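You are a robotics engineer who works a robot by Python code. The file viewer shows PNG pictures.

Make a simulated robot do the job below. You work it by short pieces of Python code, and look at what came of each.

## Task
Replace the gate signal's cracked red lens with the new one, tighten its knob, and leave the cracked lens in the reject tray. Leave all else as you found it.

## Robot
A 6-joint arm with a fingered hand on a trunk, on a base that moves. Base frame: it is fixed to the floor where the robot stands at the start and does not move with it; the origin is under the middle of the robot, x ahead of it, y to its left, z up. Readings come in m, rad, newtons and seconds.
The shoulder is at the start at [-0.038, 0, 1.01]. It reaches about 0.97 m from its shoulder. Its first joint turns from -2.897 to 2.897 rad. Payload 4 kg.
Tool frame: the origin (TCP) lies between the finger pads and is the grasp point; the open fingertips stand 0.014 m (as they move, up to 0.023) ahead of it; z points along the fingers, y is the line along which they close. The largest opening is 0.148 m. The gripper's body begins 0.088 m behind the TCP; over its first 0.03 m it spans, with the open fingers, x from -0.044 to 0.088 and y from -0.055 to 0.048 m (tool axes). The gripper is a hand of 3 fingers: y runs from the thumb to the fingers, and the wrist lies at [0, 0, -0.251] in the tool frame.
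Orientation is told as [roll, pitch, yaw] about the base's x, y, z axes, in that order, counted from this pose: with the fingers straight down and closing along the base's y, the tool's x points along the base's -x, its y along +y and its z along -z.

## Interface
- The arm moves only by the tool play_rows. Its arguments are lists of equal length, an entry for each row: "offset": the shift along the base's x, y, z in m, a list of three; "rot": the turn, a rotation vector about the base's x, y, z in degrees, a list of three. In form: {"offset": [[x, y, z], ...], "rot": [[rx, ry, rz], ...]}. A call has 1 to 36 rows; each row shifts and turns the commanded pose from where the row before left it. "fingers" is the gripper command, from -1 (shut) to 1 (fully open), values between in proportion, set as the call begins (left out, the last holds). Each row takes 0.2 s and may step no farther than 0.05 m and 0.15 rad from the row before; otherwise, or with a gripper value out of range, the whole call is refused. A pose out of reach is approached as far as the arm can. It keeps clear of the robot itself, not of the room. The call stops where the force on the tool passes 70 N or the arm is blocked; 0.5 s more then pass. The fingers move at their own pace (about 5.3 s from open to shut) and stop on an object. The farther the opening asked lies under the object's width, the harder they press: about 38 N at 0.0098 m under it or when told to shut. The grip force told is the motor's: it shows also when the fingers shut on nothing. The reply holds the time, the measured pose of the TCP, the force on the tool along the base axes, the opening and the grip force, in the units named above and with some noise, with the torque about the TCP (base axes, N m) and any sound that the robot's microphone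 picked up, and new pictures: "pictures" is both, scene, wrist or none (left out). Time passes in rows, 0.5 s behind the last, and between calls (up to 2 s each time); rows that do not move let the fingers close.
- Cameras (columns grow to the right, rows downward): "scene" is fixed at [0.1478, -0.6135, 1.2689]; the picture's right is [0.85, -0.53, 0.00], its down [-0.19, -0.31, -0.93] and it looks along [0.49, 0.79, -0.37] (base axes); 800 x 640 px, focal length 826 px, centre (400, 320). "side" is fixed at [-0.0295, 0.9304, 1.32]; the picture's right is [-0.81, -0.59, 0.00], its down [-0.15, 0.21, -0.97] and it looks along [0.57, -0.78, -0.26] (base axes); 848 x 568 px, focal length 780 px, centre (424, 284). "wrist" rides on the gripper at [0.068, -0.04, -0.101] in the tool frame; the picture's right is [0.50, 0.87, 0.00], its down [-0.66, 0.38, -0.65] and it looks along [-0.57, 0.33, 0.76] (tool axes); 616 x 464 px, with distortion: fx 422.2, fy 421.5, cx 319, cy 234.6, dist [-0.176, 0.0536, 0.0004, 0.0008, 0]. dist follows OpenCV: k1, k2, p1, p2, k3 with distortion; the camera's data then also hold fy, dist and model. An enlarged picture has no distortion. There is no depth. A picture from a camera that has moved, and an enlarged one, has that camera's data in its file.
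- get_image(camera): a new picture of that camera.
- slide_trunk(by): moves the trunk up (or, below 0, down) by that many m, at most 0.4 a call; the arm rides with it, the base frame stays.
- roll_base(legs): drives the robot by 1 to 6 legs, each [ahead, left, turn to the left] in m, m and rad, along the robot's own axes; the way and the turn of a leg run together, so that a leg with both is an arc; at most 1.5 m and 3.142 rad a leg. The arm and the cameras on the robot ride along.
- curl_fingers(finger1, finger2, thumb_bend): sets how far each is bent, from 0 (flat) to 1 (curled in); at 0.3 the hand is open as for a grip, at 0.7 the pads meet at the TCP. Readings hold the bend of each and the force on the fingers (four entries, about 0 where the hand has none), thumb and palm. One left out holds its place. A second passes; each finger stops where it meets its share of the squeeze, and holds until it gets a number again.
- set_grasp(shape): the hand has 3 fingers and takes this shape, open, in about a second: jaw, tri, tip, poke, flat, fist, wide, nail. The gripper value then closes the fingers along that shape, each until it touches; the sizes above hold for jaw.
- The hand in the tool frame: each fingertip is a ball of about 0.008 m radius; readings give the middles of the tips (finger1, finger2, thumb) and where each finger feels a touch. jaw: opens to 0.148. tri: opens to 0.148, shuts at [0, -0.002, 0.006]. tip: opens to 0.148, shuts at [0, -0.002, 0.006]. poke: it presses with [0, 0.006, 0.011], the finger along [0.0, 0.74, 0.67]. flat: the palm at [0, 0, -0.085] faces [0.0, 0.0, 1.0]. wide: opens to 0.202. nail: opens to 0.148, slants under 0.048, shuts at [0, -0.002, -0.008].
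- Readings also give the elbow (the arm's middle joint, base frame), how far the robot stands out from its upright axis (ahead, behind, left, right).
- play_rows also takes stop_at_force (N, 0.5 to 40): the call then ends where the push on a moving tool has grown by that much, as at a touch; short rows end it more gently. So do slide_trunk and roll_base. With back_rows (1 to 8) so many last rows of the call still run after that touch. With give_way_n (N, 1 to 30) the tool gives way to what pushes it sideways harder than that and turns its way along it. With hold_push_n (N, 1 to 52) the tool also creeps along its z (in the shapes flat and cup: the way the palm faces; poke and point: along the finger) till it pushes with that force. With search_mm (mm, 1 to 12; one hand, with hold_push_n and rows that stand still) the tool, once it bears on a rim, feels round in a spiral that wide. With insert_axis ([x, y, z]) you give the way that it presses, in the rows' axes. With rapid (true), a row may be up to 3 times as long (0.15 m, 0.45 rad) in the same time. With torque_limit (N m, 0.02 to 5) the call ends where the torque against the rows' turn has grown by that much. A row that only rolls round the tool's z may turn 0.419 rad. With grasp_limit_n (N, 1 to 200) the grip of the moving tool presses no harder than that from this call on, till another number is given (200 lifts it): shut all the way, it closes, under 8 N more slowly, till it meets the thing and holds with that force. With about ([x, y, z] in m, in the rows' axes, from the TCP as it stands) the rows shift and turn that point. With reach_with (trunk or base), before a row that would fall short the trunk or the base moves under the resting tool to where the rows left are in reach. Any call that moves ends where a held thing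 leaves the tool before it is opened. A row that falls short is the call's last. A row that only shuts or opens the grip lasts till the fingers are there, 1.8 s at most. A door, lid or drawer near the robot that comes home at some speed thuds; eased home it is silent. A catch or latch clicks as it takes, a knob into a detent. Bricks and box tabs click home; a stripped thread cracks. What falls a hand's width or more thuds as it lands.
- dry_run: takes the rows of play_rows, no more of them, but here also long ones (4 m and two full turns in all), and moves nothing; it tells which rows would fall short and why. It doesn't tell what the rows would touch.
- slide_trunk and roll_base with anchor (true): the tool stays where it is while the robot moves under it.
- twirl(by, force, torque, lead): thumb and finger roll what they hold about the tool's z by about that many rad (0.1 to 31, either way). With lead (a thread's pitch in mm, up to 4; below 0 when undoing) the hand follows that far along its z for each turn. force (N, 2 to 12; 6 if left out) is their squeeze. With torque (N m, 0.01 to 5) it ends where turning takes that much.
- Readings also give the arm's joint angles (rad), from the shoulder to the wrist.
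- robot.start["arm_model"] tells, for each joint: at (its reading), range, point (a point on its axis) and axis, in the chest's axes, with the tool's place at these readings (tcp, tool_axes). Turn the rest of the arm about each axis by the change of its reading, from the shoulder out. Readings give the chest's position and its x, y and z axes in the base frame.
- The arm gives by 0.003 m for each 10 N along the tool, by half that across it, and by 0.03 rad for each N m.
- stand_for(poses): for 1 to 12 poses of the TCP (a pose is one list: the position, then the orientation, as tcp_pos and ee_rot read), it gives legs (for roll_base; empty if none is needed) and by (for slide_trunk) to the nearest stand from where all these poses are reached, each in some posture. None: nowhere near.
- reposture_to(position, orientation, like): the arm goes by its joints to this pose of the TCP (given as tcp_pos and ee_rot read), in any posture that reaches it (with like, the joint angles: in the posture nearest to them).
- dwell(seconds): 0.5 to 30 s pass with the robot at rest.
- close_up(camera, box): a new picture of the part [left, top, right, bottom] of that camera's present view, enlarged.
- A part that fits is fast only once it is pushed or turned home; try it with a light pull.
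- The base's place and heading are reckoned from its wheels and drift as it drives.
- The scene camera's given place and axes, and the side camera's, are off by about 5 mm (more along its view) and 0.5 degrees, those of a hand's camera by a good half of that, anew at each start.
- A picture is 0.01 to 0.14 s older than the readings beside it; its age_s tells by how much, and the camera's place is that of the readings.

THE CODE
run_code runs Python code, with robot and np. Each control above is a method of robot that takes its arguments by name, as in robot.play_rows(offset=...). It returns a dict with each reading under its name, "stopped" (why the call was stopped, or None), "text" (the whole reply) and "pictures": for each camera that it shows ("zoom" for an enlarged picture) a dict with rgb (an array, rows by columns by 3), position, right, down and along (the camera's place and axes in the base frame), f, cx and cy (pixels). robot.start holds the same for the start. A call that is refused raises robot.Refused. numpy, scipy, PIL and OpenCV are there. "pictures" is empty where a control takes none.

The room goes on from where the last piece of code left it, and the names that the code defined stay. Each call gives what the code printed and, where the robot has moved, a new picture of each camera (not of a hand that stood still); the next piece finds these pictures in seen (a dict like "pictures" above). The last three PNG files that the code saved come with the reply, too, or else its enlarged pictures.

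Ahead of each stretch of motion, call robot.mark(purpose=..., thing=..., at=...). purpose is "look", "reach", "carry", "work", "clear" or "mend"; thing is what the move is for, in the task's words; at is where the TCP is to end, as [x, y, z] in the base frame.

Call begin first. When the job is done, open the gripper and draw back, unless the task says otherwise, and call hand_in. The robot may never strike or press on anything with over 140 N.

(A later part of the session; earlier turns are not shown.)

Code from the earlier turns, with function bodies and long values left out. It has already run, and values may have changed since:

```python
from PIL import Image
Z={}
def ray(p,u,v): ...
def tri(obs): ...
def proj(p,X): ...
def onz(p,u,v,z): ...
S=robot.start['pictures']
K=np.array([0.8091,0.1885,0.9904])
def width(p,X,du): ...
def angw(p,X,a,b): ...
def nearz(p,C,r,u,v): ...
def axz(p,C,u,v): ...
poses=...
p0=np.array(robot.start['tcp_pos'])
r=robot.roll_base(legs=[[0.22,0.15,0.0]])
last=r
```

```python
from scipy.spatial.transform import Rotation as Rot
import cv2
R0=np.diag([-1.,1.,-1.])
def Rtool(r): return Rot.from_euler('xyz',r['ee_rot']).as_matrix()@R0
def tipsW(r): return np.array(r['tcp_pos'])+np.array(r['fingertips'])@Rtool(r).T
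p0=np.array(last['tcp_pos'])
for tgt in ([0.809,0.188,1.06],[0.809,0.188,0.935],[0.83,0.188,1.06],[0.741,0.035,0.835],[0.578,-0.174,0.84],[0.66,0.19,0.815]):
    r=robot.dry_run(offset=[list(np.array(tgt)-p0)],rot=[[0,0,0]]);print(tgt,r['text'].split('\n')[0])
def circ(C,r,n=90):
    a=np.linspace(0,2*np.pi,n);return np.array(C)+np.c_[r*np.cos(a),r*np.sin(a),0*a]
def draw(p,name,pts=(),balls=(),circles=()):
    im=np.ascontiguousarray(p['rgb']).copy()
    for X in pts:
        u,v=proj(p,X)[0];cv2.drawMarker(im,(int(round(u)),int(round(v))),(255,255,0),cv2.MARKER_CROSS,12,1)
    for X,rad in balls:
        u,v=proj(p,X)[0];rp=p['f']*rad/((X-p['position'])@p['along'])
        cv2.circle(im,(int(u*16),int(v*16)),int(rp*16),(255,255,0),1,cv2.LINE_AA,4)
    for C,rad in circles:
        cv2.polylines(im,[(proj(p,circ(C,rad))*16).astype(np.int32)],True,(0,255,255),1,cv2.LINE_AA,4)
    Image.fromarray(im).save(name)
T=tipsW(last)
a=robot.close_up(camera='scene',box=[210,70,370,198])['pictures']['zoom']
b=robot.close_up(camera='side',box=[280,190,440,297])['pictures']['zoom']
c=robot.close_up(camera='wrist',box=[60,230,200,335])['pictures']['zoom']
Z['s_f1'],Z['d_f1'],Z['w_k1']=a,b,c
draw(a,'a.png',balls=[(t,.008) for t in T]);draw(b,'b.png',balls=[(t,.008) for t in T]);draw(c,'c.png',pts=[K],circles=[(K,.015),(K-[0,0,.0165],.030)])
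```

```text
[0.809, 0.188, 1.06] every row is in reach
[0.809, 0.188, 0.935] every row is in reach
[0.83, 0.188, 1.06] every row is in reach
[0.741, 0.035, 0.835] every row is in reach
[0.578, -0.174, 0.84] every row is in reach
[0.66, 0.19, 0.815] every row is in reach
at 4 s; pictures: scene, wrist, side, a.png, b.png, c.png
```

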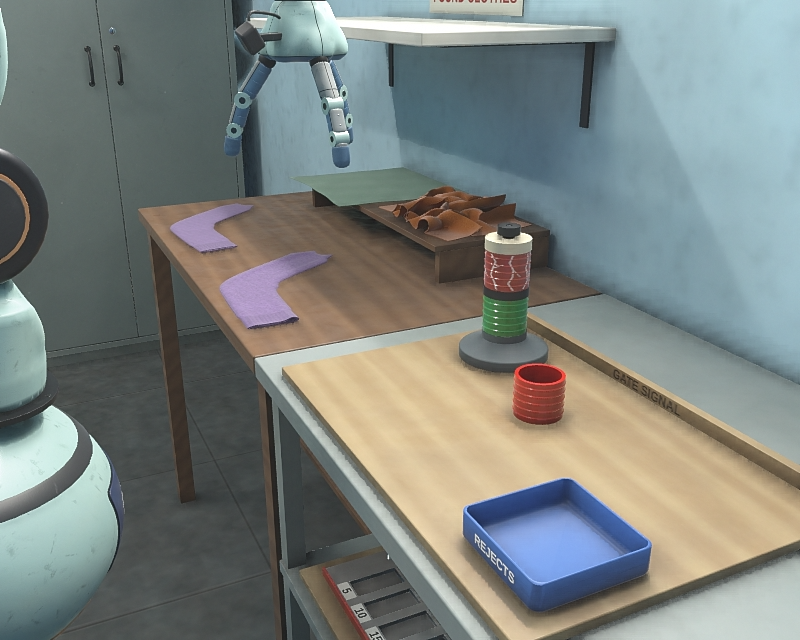

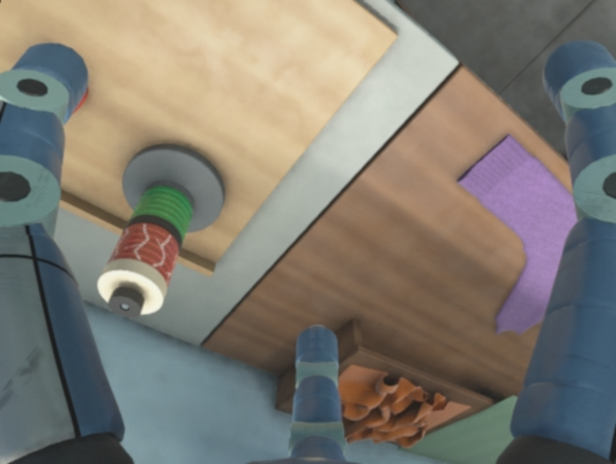

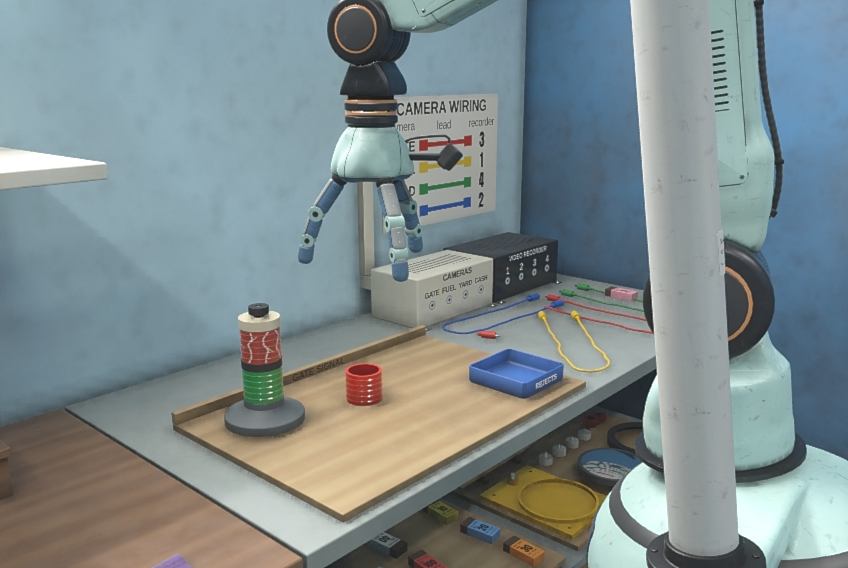

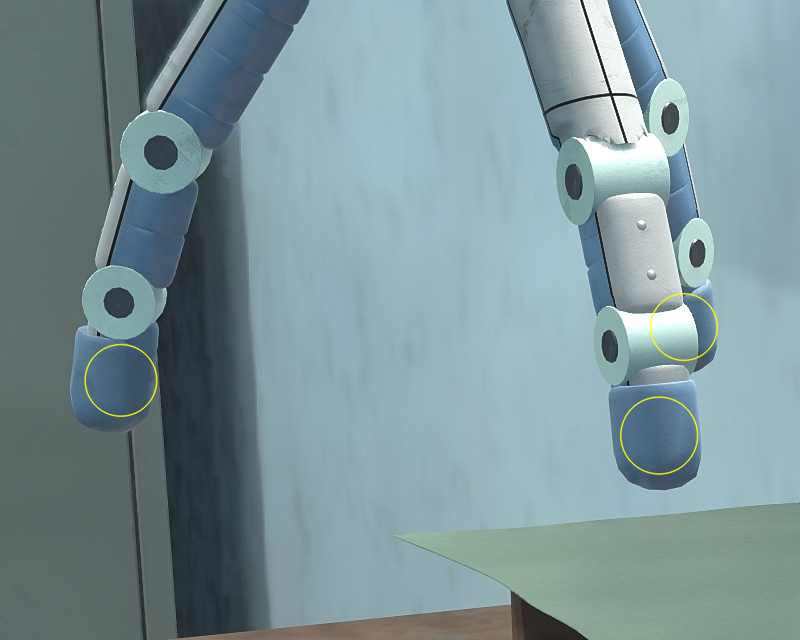

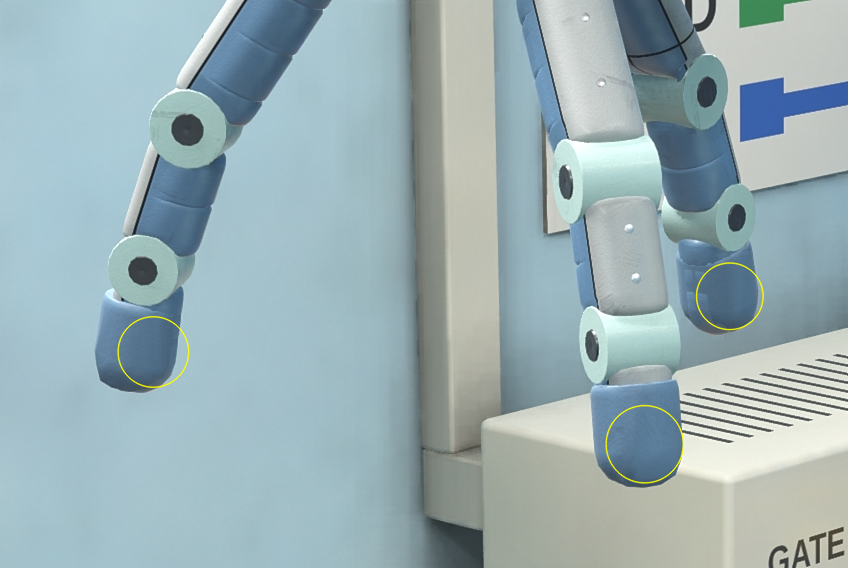

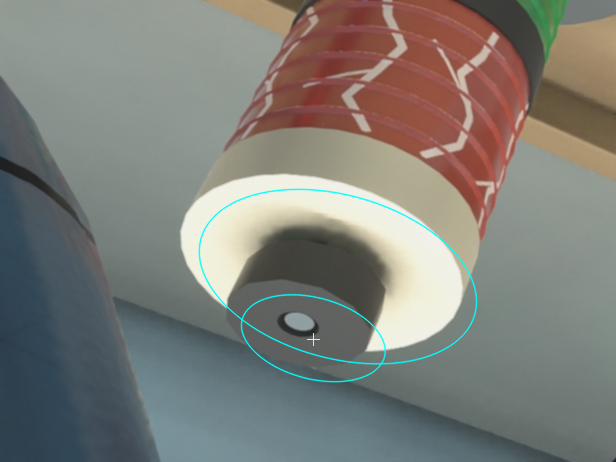

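```python
from scipy.interpolate import PchipInterpolator
def fv(w): return float(np.clip(w/0.148*2-1,-1,1))
def show(r,extra=()):
    skip=('elbow','trunk travel','robot x','stands out','chest','shape')
    print(' | '.join(l for l in r['text'].split('\n') if not l.startswith(skip)))
def rows(offs,rots=None,**kw):
    global last
    offs=[[float(x) for x in o] for o in offs]
    rots=[[0.,0.,0.]]*len(offs) if rots is None else [[float(x) for x in o] for o in rots]
    last=robot.play_rows(offset=offs,rot=rots,**kw);show(last);return last
def path(pts,n,rad=0.03):
    P=[np.array(p,float) for p in pts];D=[P[0]]
    for i in range(1,len(P)-1):
        a,b,c=P[i-1],P[i],P[i+1];la,lc=np.linalg.norm(a-b),np.linalg.norm(c-b)
        ra=min(rad,la*(1 if i==1 else .5));rc=min(rad,lc*(1 if i==len(P)-2 else .5))
        s,e=b+(a-b)/la*ra,b+(c-b)/lc*rc
        for t in np.linspace(0,1,20): D.append((1-t)**2*s+2*t*(1-t)*b+t*t*e)
    D.append(P[-1]);D=np.array(D);L=np.r_[0,np.cumsum(np.linalg.norm(np.diff(D,axis=0),axis=1))]
    t=np.linspace(0,1,n+1);s=(1-np.cos(np.pi*t))/2
    return np.c_[[np.interp(s*L[-1],L,D[:,k]) for k in range(3)]].T,s
def go(*pts,yaw=None,n=None,speed=0.022,rad=0.03,**kw):
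    p0=np.array(last['tcp_pos']);pts=[p0]+[np.array(p,float) for p in pts]
    L=sum(np.linalg.norm(pts[i+1]-pts[i]) for i in range(len(pts)-1))
    rv=np.zeros(3)
    if yaw is not None: rv=(Rot.from_euler('z',yaw,degrees=True)*Rot.from_euler('xyz',last['ee_rot']).inv()).as_rotvec()
    if n is None: n=int(min(36,max(3,np.ceil(L/speed)+2,np.ceil(np.linalg.norm(rv)/0.085))))
    Q,s=path(pts,n,rad)
    return rows(np.diff(Q,axis=0),np.degrees(np.outer(np.diff(s),rv)),**kw)
def zoom(cam,X,half):
    p=S[cam] if cam!='wrist' else robot.get_image(camera='wrist')['pictures']['wrist']
    u,v=proj(p,np.array(X))[0];H,W=p['rgb'].shape[:2]
    h=half*p['f']/((np.array(X)-p['position'])@p['along']);hv=h*H/W
    return robot.close_up(camera=cam,box=[int(max(0,u-h)),int(max(0,v-hv)),int(min(W,u+h)),int(min(H,v+hv))])['pictures']['zoom']
YAW=-85
robot.mark(purpose='reach',thing='knob of the gate signal',at=[0.807,0.186,1.025])
last=robot.set_grasp(shape='tip');show(last)
go([0.807,0.186,1.075],[0.807,0.186,1.025],yaw=YAW,fingers=fv(0.05),n=19,rad=0.05)
T=tipsW(last)
a=zoom('scene',K+[0,0,.018],.07);b=zoom('side',K+[0,0,.018],.08);c=zoom('wrist',K,.045)
Z['s2'],Z['d2'],Z['w2']=a,b,c;L2=last
draw(a,'a.png',balls=[(t,.008) for t in T]);draw(b,'b.png',balls=[(t,.008) for t in T]);draw(c,'c.png',pts=[K],circles=[(K,.015),(K-[0,0,.0165],.030)],balls=[(t,.008) for t in T])
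```

```text
t: 5.1 | tcp_pos: [0.552, 0.2344, 1.1133] | ee_rot: [0.001, 0.0, -0.003] | wrist_force: [0.2, -1.3, 0.9] | ft_torque: [-0.01, -0.01, 0.0] | gripper_width: 0.1478 | gripper_force: 0.1 | bend: [0.3, 0.3, 0.3] | finger forces: [0.0, 0.0, 0.0, 0.1, 0.0, 0.1] | fingertips: [[0.0705, 0.0417, 0.0062], [-0.0713, 0.0407, 0.0065], [0.0002, -0.0822, 0.0057]] | joint angles: [-0.26, -0.122, 0.0, 2.002, -0.042, 1.119, -1.295]
t: 9.4 | tcp_pos: [0.8061, 0.1848, 1.0255] | ee_rot: [-0.001, 0.002, -1.48] | wrist_force: [0.4, -0.3, -0.8] | ft_torque: [-0.01, 0.0, 0.02] | gripper_width: 0.0505 | gripper_force: 0.1 | bend: [0.57, 0.57, 0.56] | finger forces: [0.0, 0.0, 0.1, 0.0, 0.0, 0.0] | fingertips: [[0.0295, 0.0158, 0.0065], [-0.0288, 0.0165, 0.0065], [0.0003, -0.0324, 0.0058]] | joint angles: [-0.063, 0.599, 0.0, 1.166, -0.009, 1.23, -0.028] | joints allow a turn about the tool's z of: [2.967, -2.967]
at 9 s; pictures: scene, wrist, side, a.png, b.png, c.png
```

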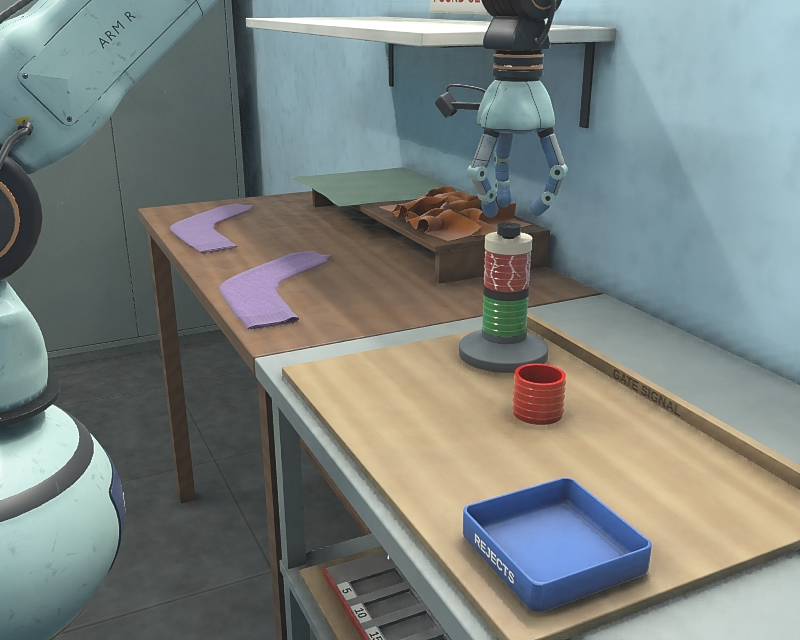

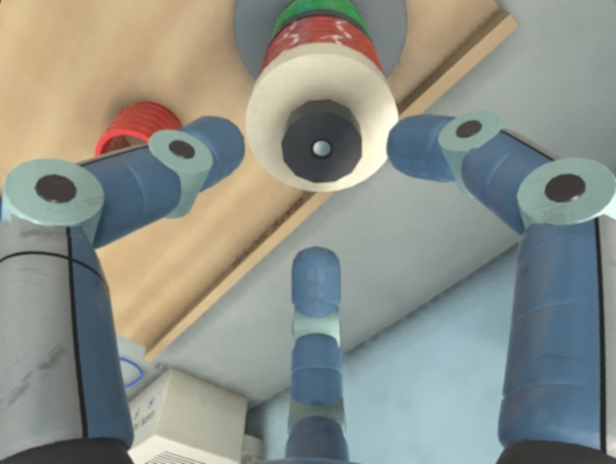

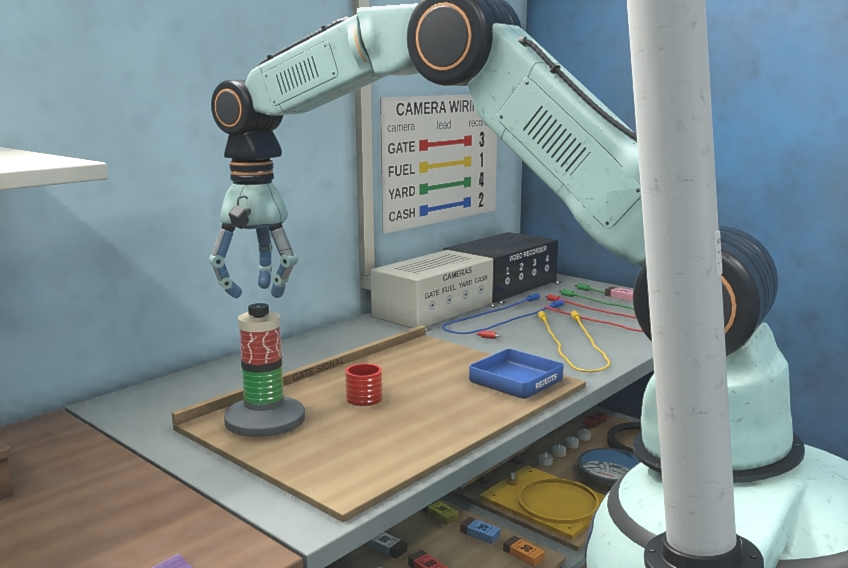

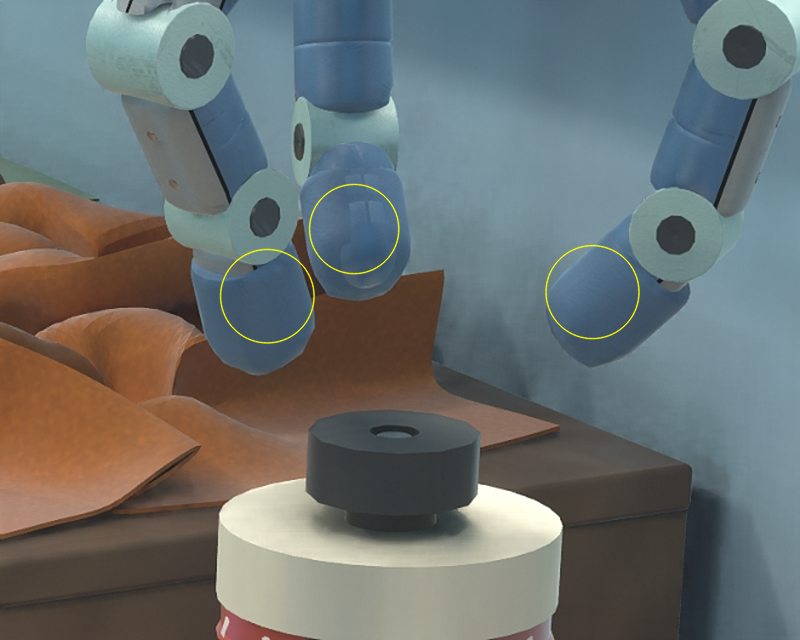

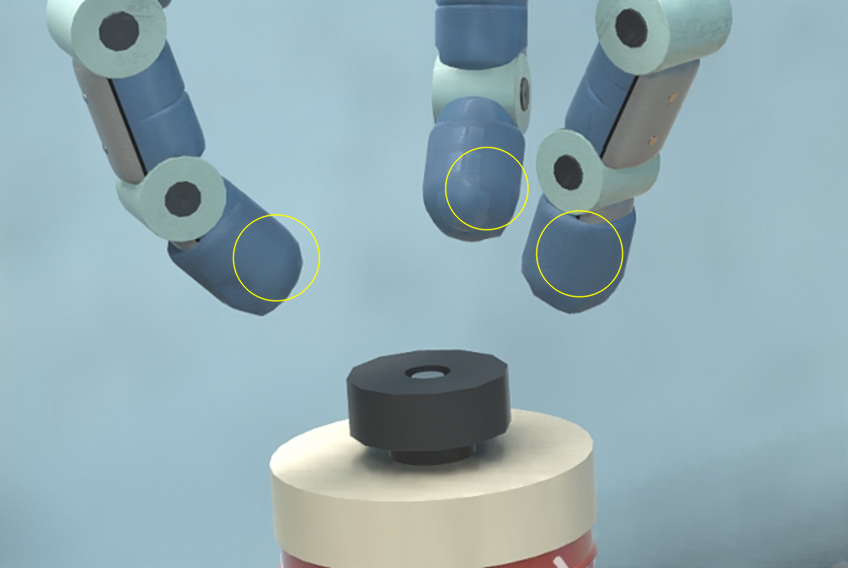

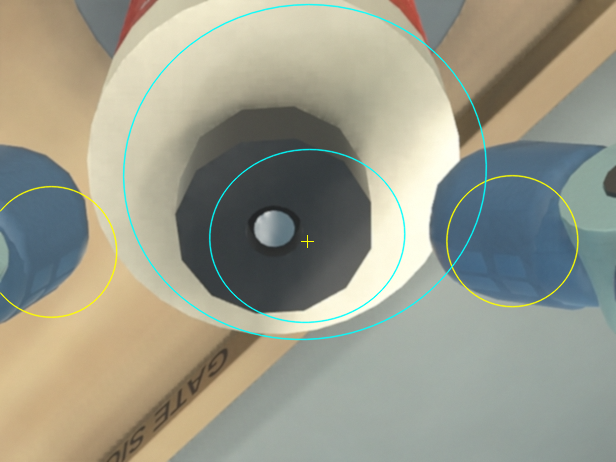

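```python
from scipy.optimize import least_squares
Rt=Rtool(L2);P=np.array(L2['tcp_pos'])
ang=np.radians([30,150,270])
ft=np.array(L2['fingertips']);rr=np.array([ft[i,:2]@[np.cos(ang[i]),np.sin(ang[i])] for i in range(3)]);print(rr)
W2=seen['wrist']
obs=[('s',2,0,264,217),('s',0,0,299,141),('s',1,0,675,235),('s',2,1,196,56),('s',1,1,744,47),
     ('d',0,0,181,199),('d',1,0,524,90),('d',2,0,568,172),('d',0,1,118,31),('d',2,1,631,28)]
cams={'s':Z['s2'],'d':Z['d2']}
def disc(i,j,x,campos,k):
    rho,w,h=x[3*j:3*j+3];e=np.array([np.cos(ang[i]),np.sin(ang[i]),0]);t=np.array([-e[1],e[0],0])
    c=P+Rt@((rho+k*(rr[i]-rr.mean())*(0.85,0.55)[j])*e+[0,0,h]);tw=Rt@t
    return c+np.sign((campos-c)@tw)*w*tw
for k in (0,1):
  def res(x):
    out=[]
    for c,i,j,u,v in obs:
        p=cams[c];o=x[6:8] if c=='s' else x[8:10]
        X=disc(i,j,x,p['position'],k)+o[0]*p['right']+o[1]*p['down']
        out+=list(proj(p,X)[0]-[u,v])
    out.append((x[7]+x[9])*1e3)
    return out
  f=least_squares(res,[.047,.009,-.005,.06,.01,-.04,0,0,0,0]);print(np.round(f.x*1000,2),np.round(f.fun,1))
a=zoom('scene',P+[0,0,.15],.08);b=zoom('side',P+[0,0,.15],.09);Z['s2c'],Z['d2c']=a,b
cs=[(P+Rt@[0,0,-h],.032) for h in (.15,.17)]
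draw(a,'a.png',circles=cs);draw(b,'b.png',circles=cs)
```

```text
[0.03344775 0.03319153 0.0324    ]
[ 4.667e+01  1.048e+01 -9.710e+00  5.413e+01 -5.000e-02 -3.858e+01
  2.080e+00  9.600e-01 -5.430e+00 -9.800e-01] [  0.4  18.6   2.1 -11.4  -1.6 -10.4  -0.5   3.   -0.2  -0.8   3.3 -10.9
  -2.3  -4.5  -0.   17.6  -0.3  -3.6  -0.8   1.2  -0. ]
[ 4.661e+01  1.019e+01 -9.640e+00  5.423e+01  5.000e-02 -3.861e+01
  1.880e+00  9.800e-01 -5.140e+00 -9.800e-01] [  0.6  18.3   2.1 -11.3  -1.9 -10.2  -0.3   2.9  -0.3  -0.7   2.9 -10.7
  -2.1  -4.3   0.2  17.2  -0.4  -3.5  -0.6   1.    0. ]
at 9 s; pictures: a.png, b.png
```

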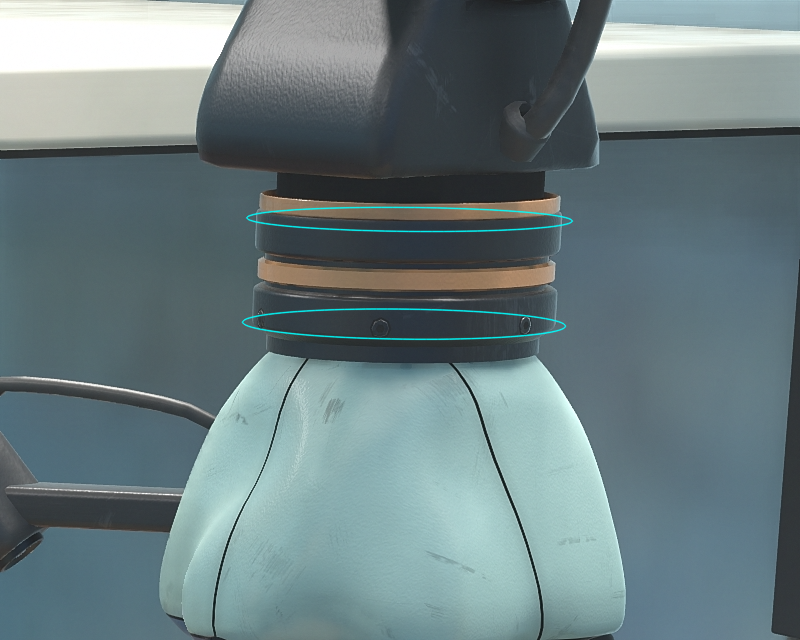

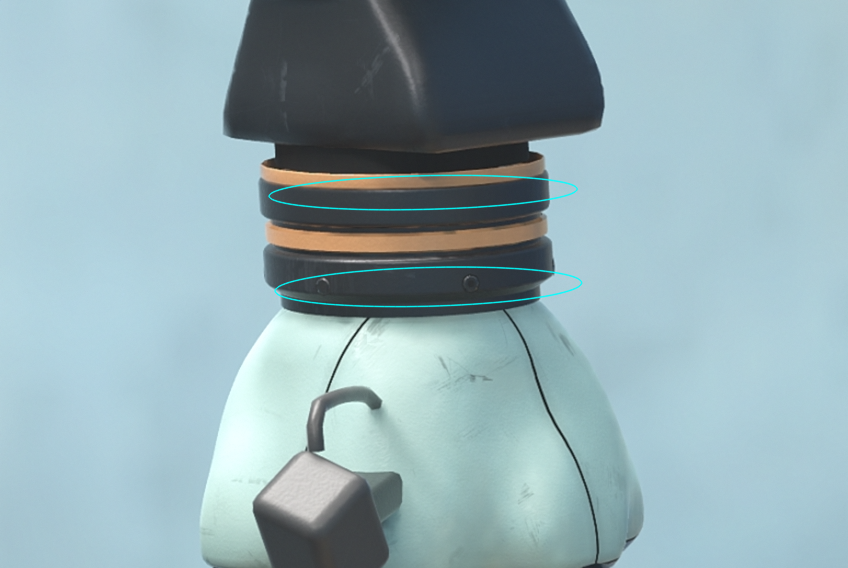

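```python
wz=robot.close_up(camera='wrist',box=[0,0,616,464])['pictures']['zoom']
def disc2(i,j,x,campos,k=1):
    # x: finger distal(rho,h), finger mid(rho,h), thumb distal, thumb mid, w0,w1
    b=(4 if i==2 else 0)+2*j;rho,h=x[b:b+2];w=x[8+j]
    e=np.array([np.cos(ang[i]),np.sin(ang[i]),0]);t=np.array([-e[1],e[0],0])
    c=P+Rt@(rho*e+[0,0,h]);tw=Rt@t
    return c+np.sign((campos-c)@tw)*w*tw
def res(x):
    out=[]
    for c,i,j,u,v in obs:
        p=cams[c];o=x[10:12] if c=='s' else x[12:14]
        X=disc2(i,j,x,p['position'])+o[0]*p['right']+o[1]*p['down']
        out+=list(proj(p,X)[0]-[u,v])
    out.append((x[11]+x[13])*1e3);out.append((x[9]-x[8]-.001)*1e3)
    return out
f=least_squares(res,[.047,-.005,.06,-.04,.047,-.005,.06,-.04,.01,.011,0,0,0,0]);print(np.round(f.x*1000,2).tolist(),np.round(f.fun,1))
print(np.round(np.sqrt(np.diag(np.linalg.inv(f.jac.T@f.jac)))*1000,2))
```

```text
[46.75, -8.11, 56.33, -40.92, 48.97, -13.49, 66.63, -42.82, 11.59, 12.66, 2.74, 1.04, -6.31, -1.06] [-0.3 -0.  -0.8 -2.1  0.5  0.9  0.1  0.1  0.4  1.1  0.3 -1.5 -0.6  3.
 -0.3  0.1  0.4 -1.2  0.1 -0.1 -0.   0.1]
[ 3.2   0.98  3.25  0.91 10.8   2.62 10.61  2.33  5.24  5.27  4.32  0.51
  4.58  0.5 ]
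at 9 s; pictures: 050_zoom.png
```

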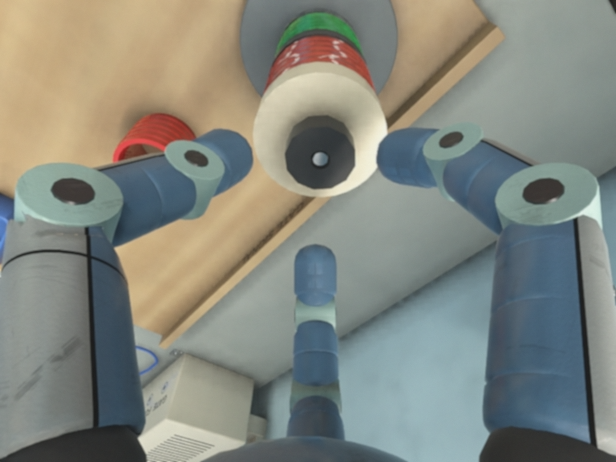

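```python
OFF={'scene':(0.0002,0.001),'side':(-0.0030,-0.001)}
def cal(p,cam):
    q=dict(p);o=OFF[cam];q['position']=p['position']-o[0]*p['right']-o[1]*p['down'];return q
print(tri([(cal(Z['s_top'],'scene'),409,82),(cal(Z['d_top'],'side'),412,76)]))
print(tri([(cal(Z['s2'],'scene'),394,431),(cal(Z['d2'],'side'),427.5,372)]))
print('new',tri([(cal(Z['s_new'],'scene'),402,163),(cal(Z['d_new'],'side'),413,169)]))
A=np.array([0.8076,0.1863])
robot.mark(purpose='reach',thing='knob of the gate signal',at=[A[0],A[1],0.9935])
go([A[0],A[1],0.9935],n=6,fingers=fv(0.040),stop_at_force=4)
def look(X,half=.05,wr=True,balls=True,circles=()):
    T=tipsW(last);B=[(t,.008) for t in T] if balls else []
    a=cal(zoom('scene',X,half),'scene');b=cal(zoom('side',X,half*1.15),'side')
    draw(a,'a.png',balls=B,circles=circles);draw(b,'b.png',balls=B,circles=circles)
    c=None
    if wr:
        c=zoom('wrist',X,half);draw(c,'c.png',circles=circles)
    return a,b,c
a,b,c=look(K)
```

```text
(array([0.8070618 , 0.18737737, 0.99103423]), [array([0.    , 0.    , 0.0001]), array([-0.    , -0.    , -0.0001])])
(array([0.80709346, 0.18732057, 0.99101387]), [array([0.    , 0.    , 0.0001]), array([-0.    , -0.    , -0.0001])])
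new (array([0.73880677, 0.03510807, 0.85863714]), [array([-0.    , -0.    , -0.0001]), array([0.    , 0.    , 0.0001])])
t: 11.4 | tcp_pos: [0.8062, 0.1876, 0.9928] | ee_rot: [-0.001, 0.002, -1.48] | wrist_force: [0.6, 0.4, -0.7] | ft_torque: [0.02, 0.03, 0.01] | gripper_width: 0.0393 | gripper_force: 0.1 | bend: [0.59, 0.59, 0.59] | finger forces: [0.1, 0.1, 0.0, 0.0, 0.1, 0.0] | fingertips: [[0.0244, 0.0137, 0.0069], [-0.0238, 0.0137, 0.0062], [0.0004, -0.0281, 0.0063]] | joint angles: [-0.065, 0.63, 0.0, 1.204, -0.009, 1.162, -0.024] | joints allow a turn about the tool's z of: [2.967, -2.967]
at 11 s; pictures: scene, wrist, side, a.png, b.png, c.png
```

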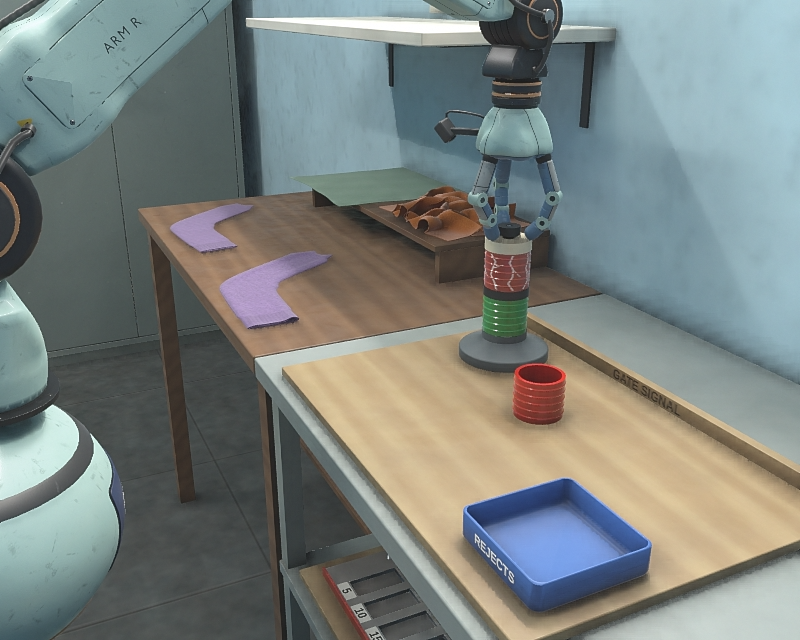

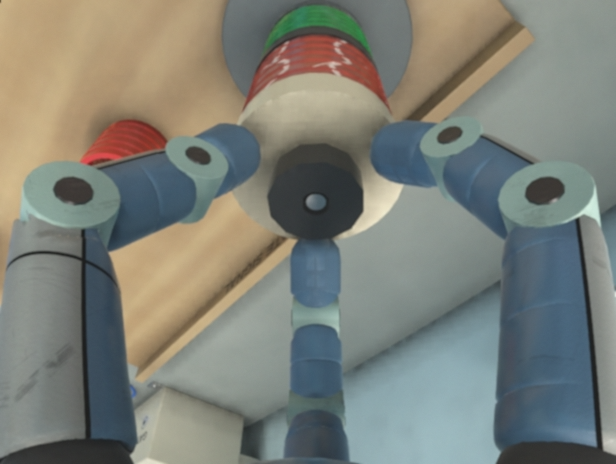

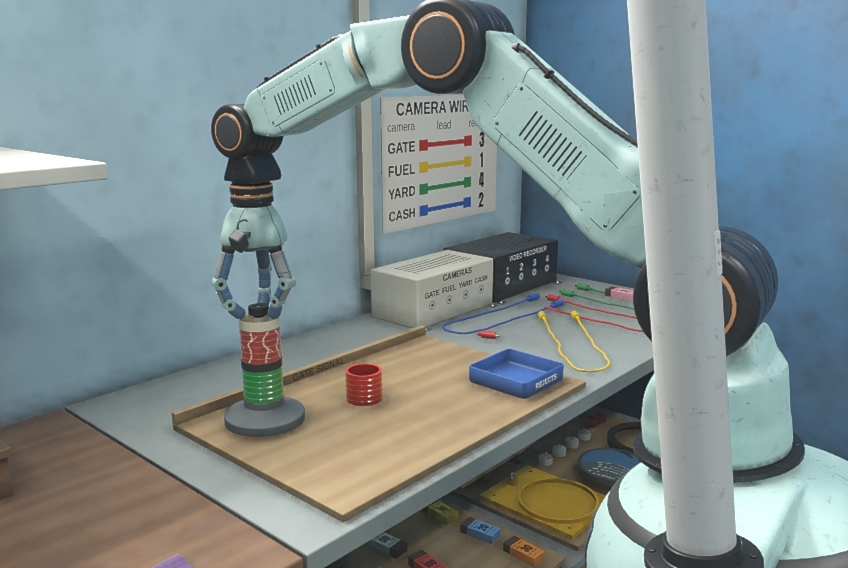

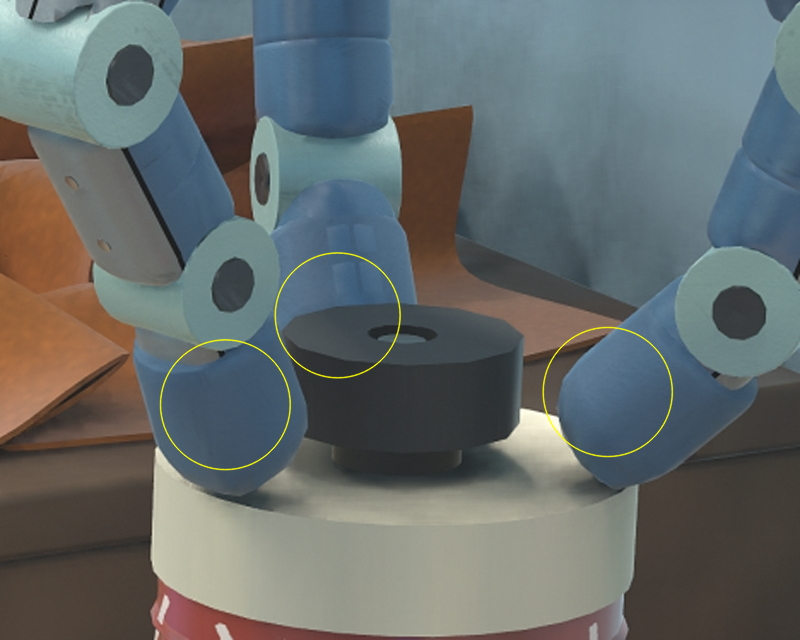

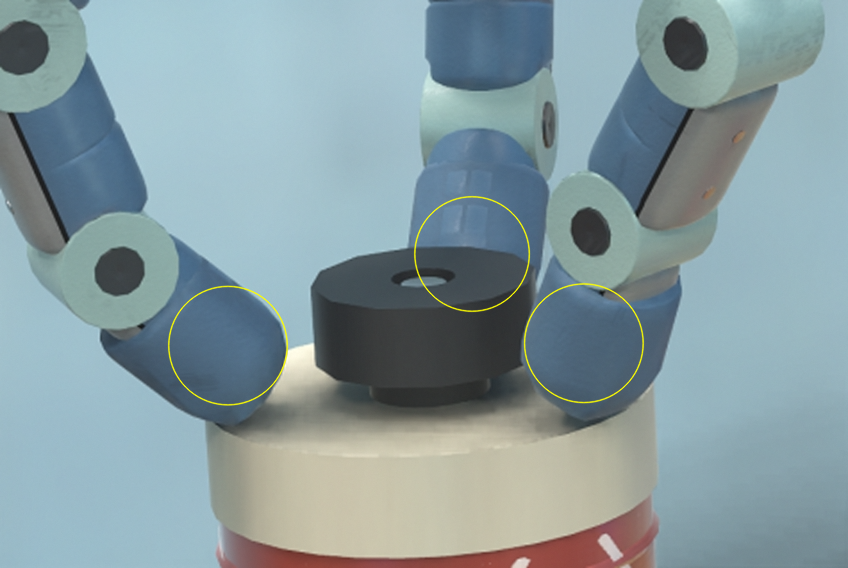

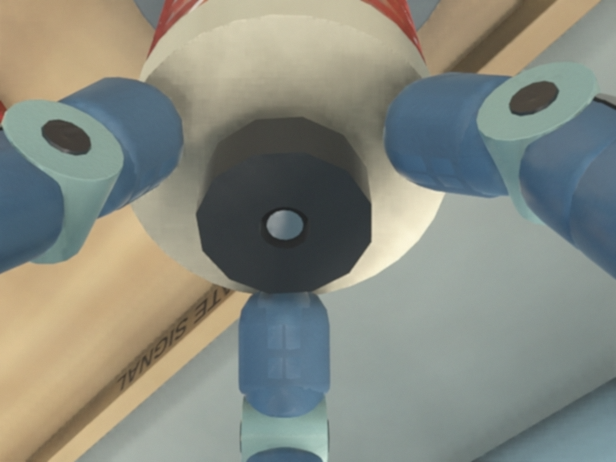

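```python
a0,b0,c0=a,b,c
robot.mark(purpose='work',thing='knob of the gate signal',at=[A[0],A[1],1.0])
last=robot.twirl(by=-6.28,force=8,lead=-1.5);print(last['text'])
a,b,c=look(K)
```

```text
t: 41.0
tcp_pos: [0.8062, 0.1879, 0.9932]
ee_rot: [0.004, 0.004, -1.489]
wrist_force: [-0.5, -0.9, 1.1]
mean force: [0.1, -0.2, 0.09]
ft_torque: [-0.01, 0.03, 0.02]
gripper_width: 0.0335
gripper_force: 0.0
shape: tip
bend: [0.61, 0.6, 0.61]
finger forces: [0.0, 0.1, 0.0, 0.1, 0.0, 0.0]
fingertips: [[0.0225, 0.0136, 0.0061], [-0.0231, 0.0127, 0.0062], [0.0001, -0.0257, 0.0057]]
joint angles: [-0.065, 0.625, 0.0, 1.211, -0.007, 1.154, -0.016]
elbow: [0.4723, 0.1617, 1.3475]
trunk travel left (down, up): [-0.259, 0.058]
robot x, y, heading: [0.2139, 0.1489, 0.001]
stands out: [0.64, 0.288, 0.358, 0.26]
chest position: [0.1572, 0.1486, 1.1113]
chest axes: [[0.989, -0.0013, -0.1476], [0.0013, 1.0, 0.0], [0.1476, -0.0002, 0.989]]
fingers rolled: -6.283
strokes: 4
at 41 s; pictures: scene, wrist, side, a.png, b.png, c.png
```

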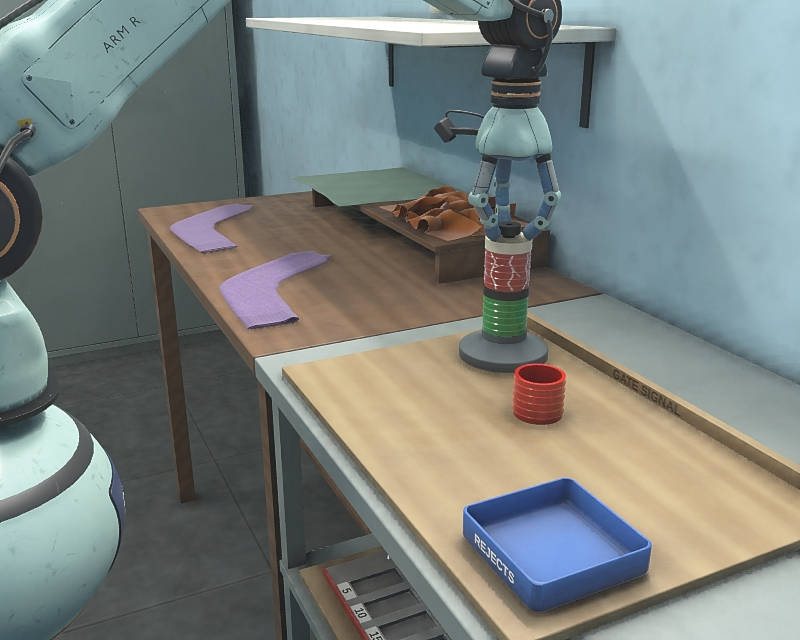

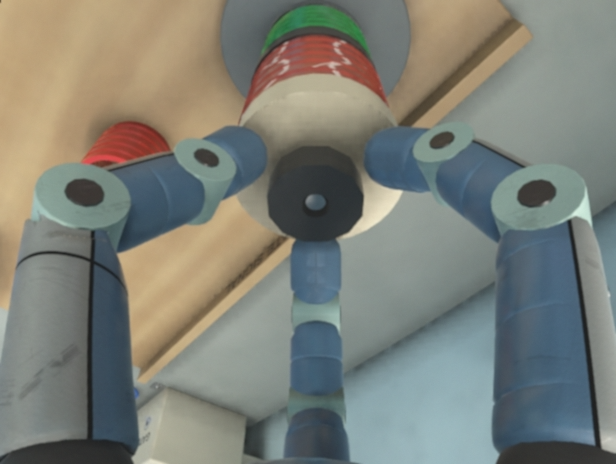

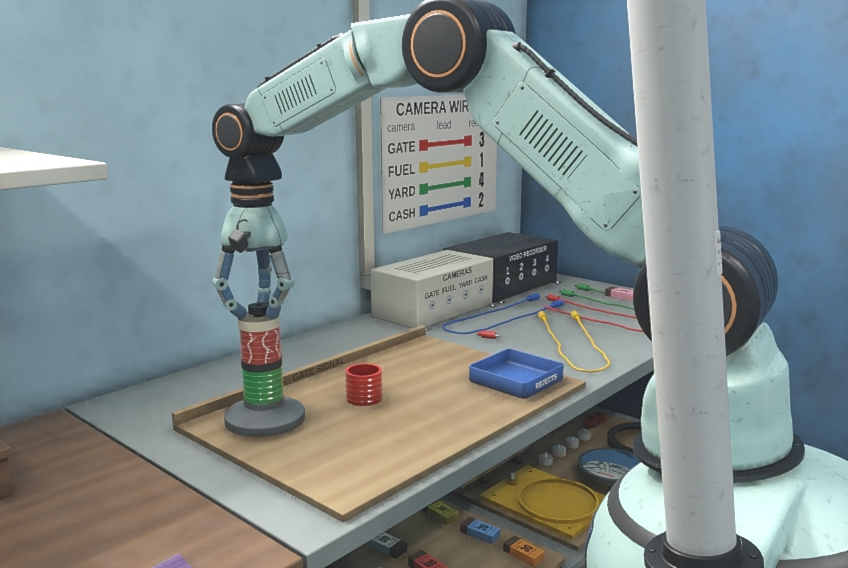

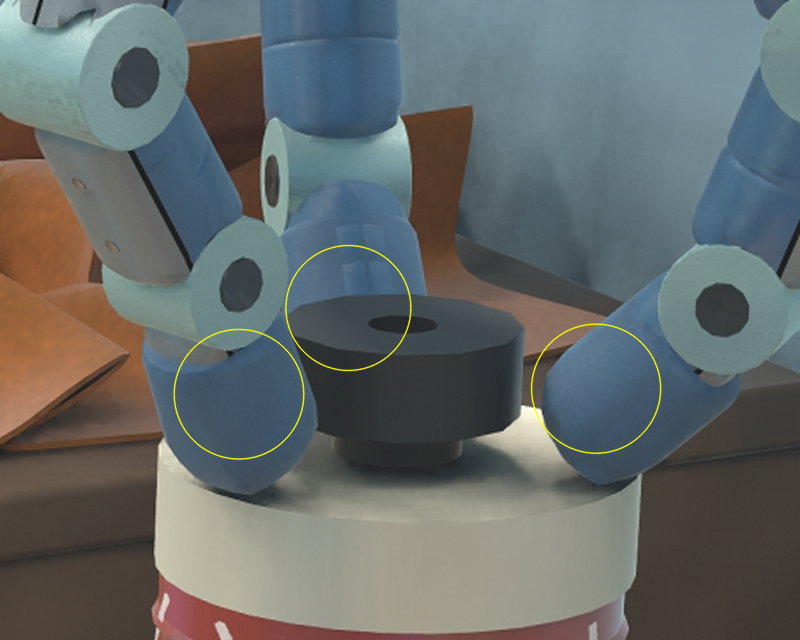

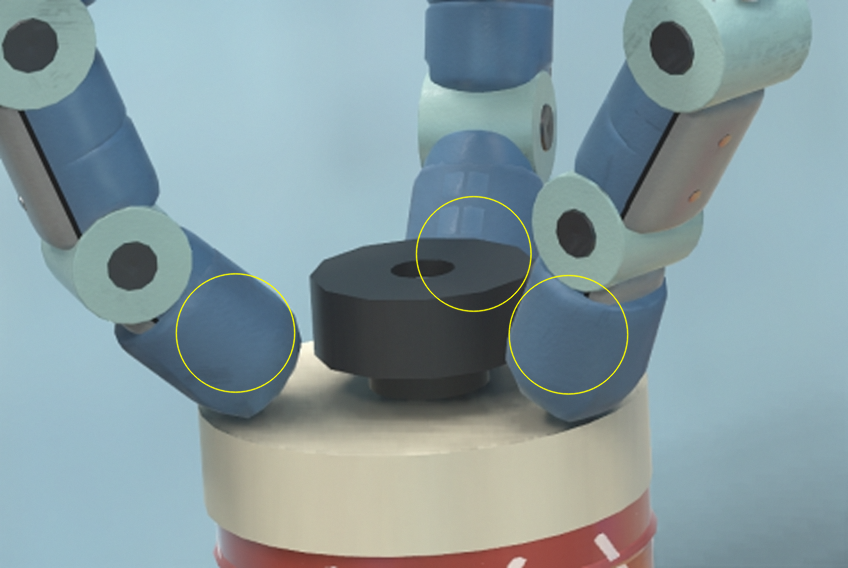

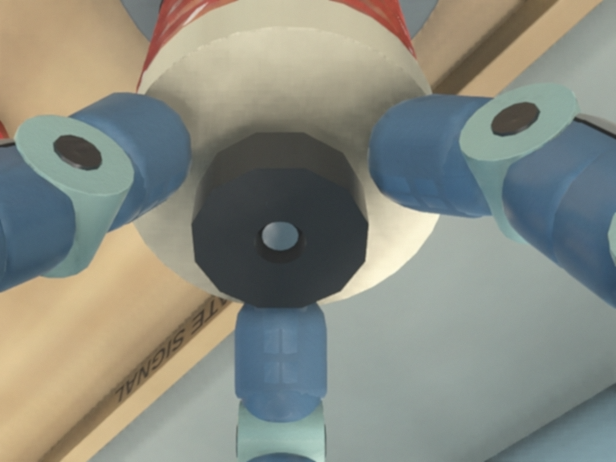

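```python
a1,b1,c1=a,b,c
last=robot.twirl(by=-25.1,force=8,lead=-1.5);print(last['text'])
a,b,c=look(K)
```

```text
t: 107.2
tcp_pos: [0.8067, 0.1873, 0.9983]
ee_rot: [-0.002, 0.005, 1.124]
wrist_force: [0.3, 1.9, -0.6]
mean force: [-0.02, -0.04, -0.28]
ft_torque: [-0.02, 0.02, -0.01]
gripper_width: 0.0323
gripper_force: 0.0
shape: tip
bend: [0.61, 0.61, 0.61]
finger forces: [0.0, 0.0, 0.0, 0.1, 0.0, 0.1]
fingertips: [[0.0215, 0.0132, 0.0072], [-0.0222, 0.0129, 0.0064], [0.0004, -0.024, 0.0061]]
joint angles: [-0.068, 0.625, 0.0, 1.201, -0.014, 1.169, -2.623]
elbow: [0.472, 0.1641, 1.3482]
trunk travel left (down, up): [-0.259, 0.058]
robot x, y, heading: [0.2139, 0.1489, 0.001]
stands out: [0.655, 0.288, 0.358, 0.26]
chest position: [0.1572, 0.1486, 1.1113]
chest axes: [[0.989, -0.0013, -0.1476], [0.0013, 1.0, 0.0], [0.1476, -0.0002, 0.989]]
fingers rolled: -18.326
strokes: 7
at 107 s; pictures: scene, wrist, side, a.png, b.png, c.png
```

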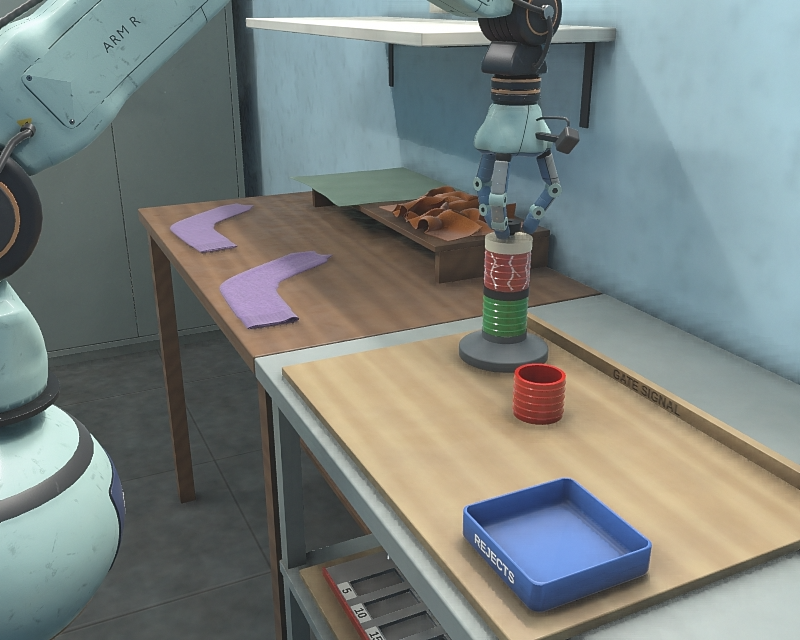

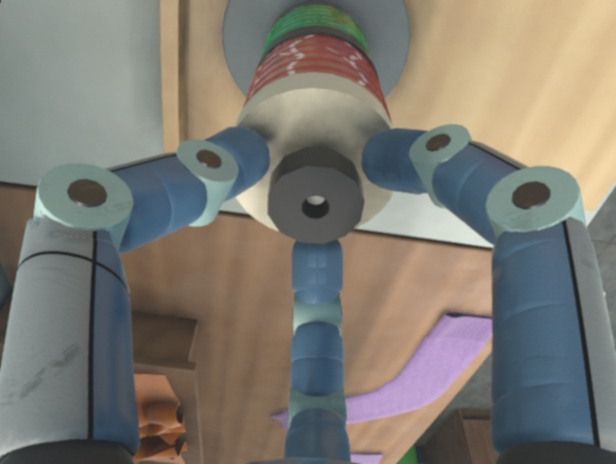

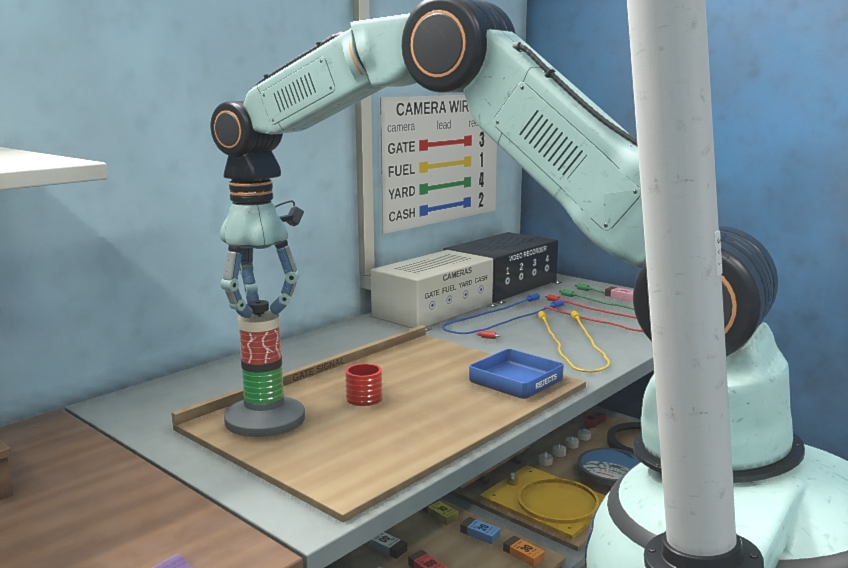

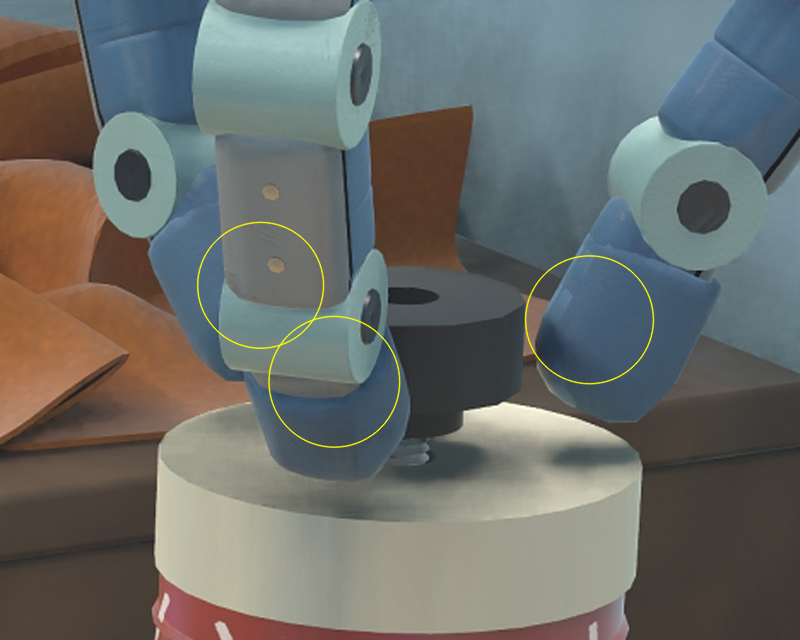

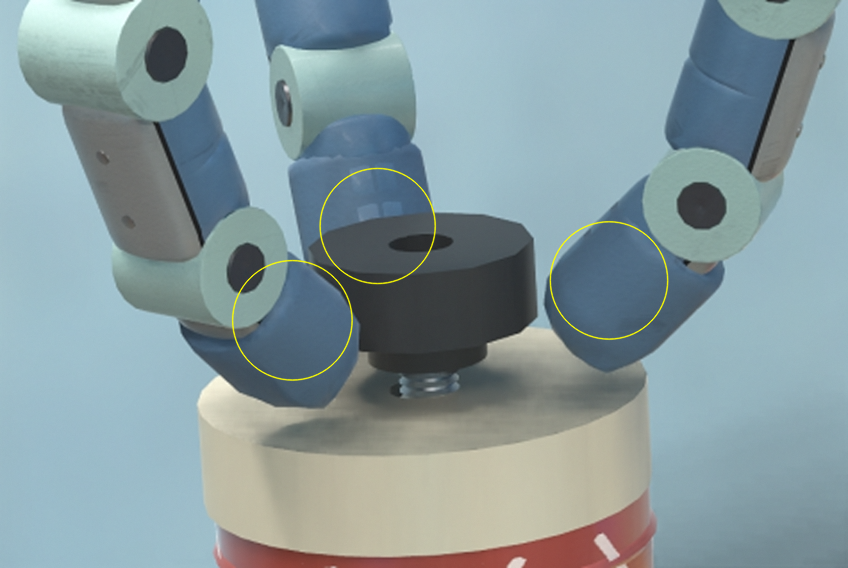

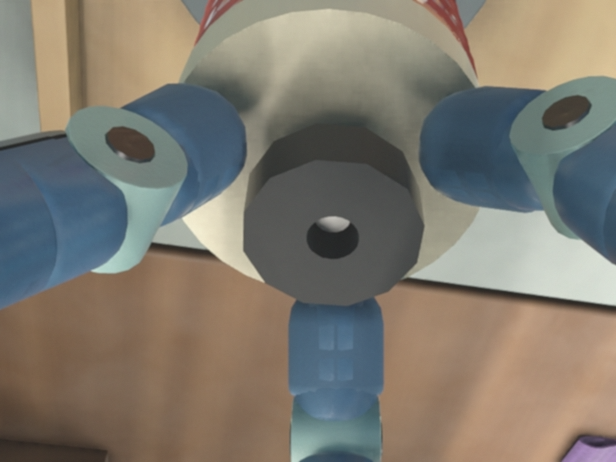

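```python
last=robot.twirl(by=-31,force=8,lead=-1.25);print(last['text'])
a,b,c=look(K)
```

```text
t: 121.8
tcp_pos: [0.8058, 0.1879, 1.0026]
ee_rot: [-0.001, 0.001, 1.124]
wrist_force: [-0.3, 1.1, -0.8]
ft_torque: [0.0, -0.04, 0.03]
gripper_width: 0.025
gripper_force: 8.7
shape: tip
bend: [0.64, 0.64, 0.63]
finger forces: [6.7, 6.0, 0.0, 0.0, 7.3, 0.1]
fingertips: [[0.0175, 0.0102, 0.006], [-0.0166, 0.0101, 0.0055], [0.0006, -0.0201, 0.0059]]
touch: [[0.0133, 0.006, 0.0065], [-0.0128, 0.0054, 0.005], [0.0, -0.0139, 0.0063]]
joint angles: [-0.068, 0.62, 0.0, 1.197, -0.01, 1.178, -2.625]
elbow: [0.4764, 0.1655, 1.3509]
trunk travel left (down, up): [-0.259, 0.058]
robot x, y, heading: [0.2139, 0.1489, 0.001]
stands out: [0.652, 0.288, 0.358, 0.26]
chest position: [0.1572, 0.1486, 1.1113]
chest axes: [[0.989, -0.0013, -0.1476], [0.0013, 1.0, 0.0], [0.1476, -0.0002, 0.989]]
fingers rolled: -3.142
strokes: 2
stopped: it has come off its thread and is still held
at 122 s; pictures: scene, wrist, side, a.png, b.png, c.png
```

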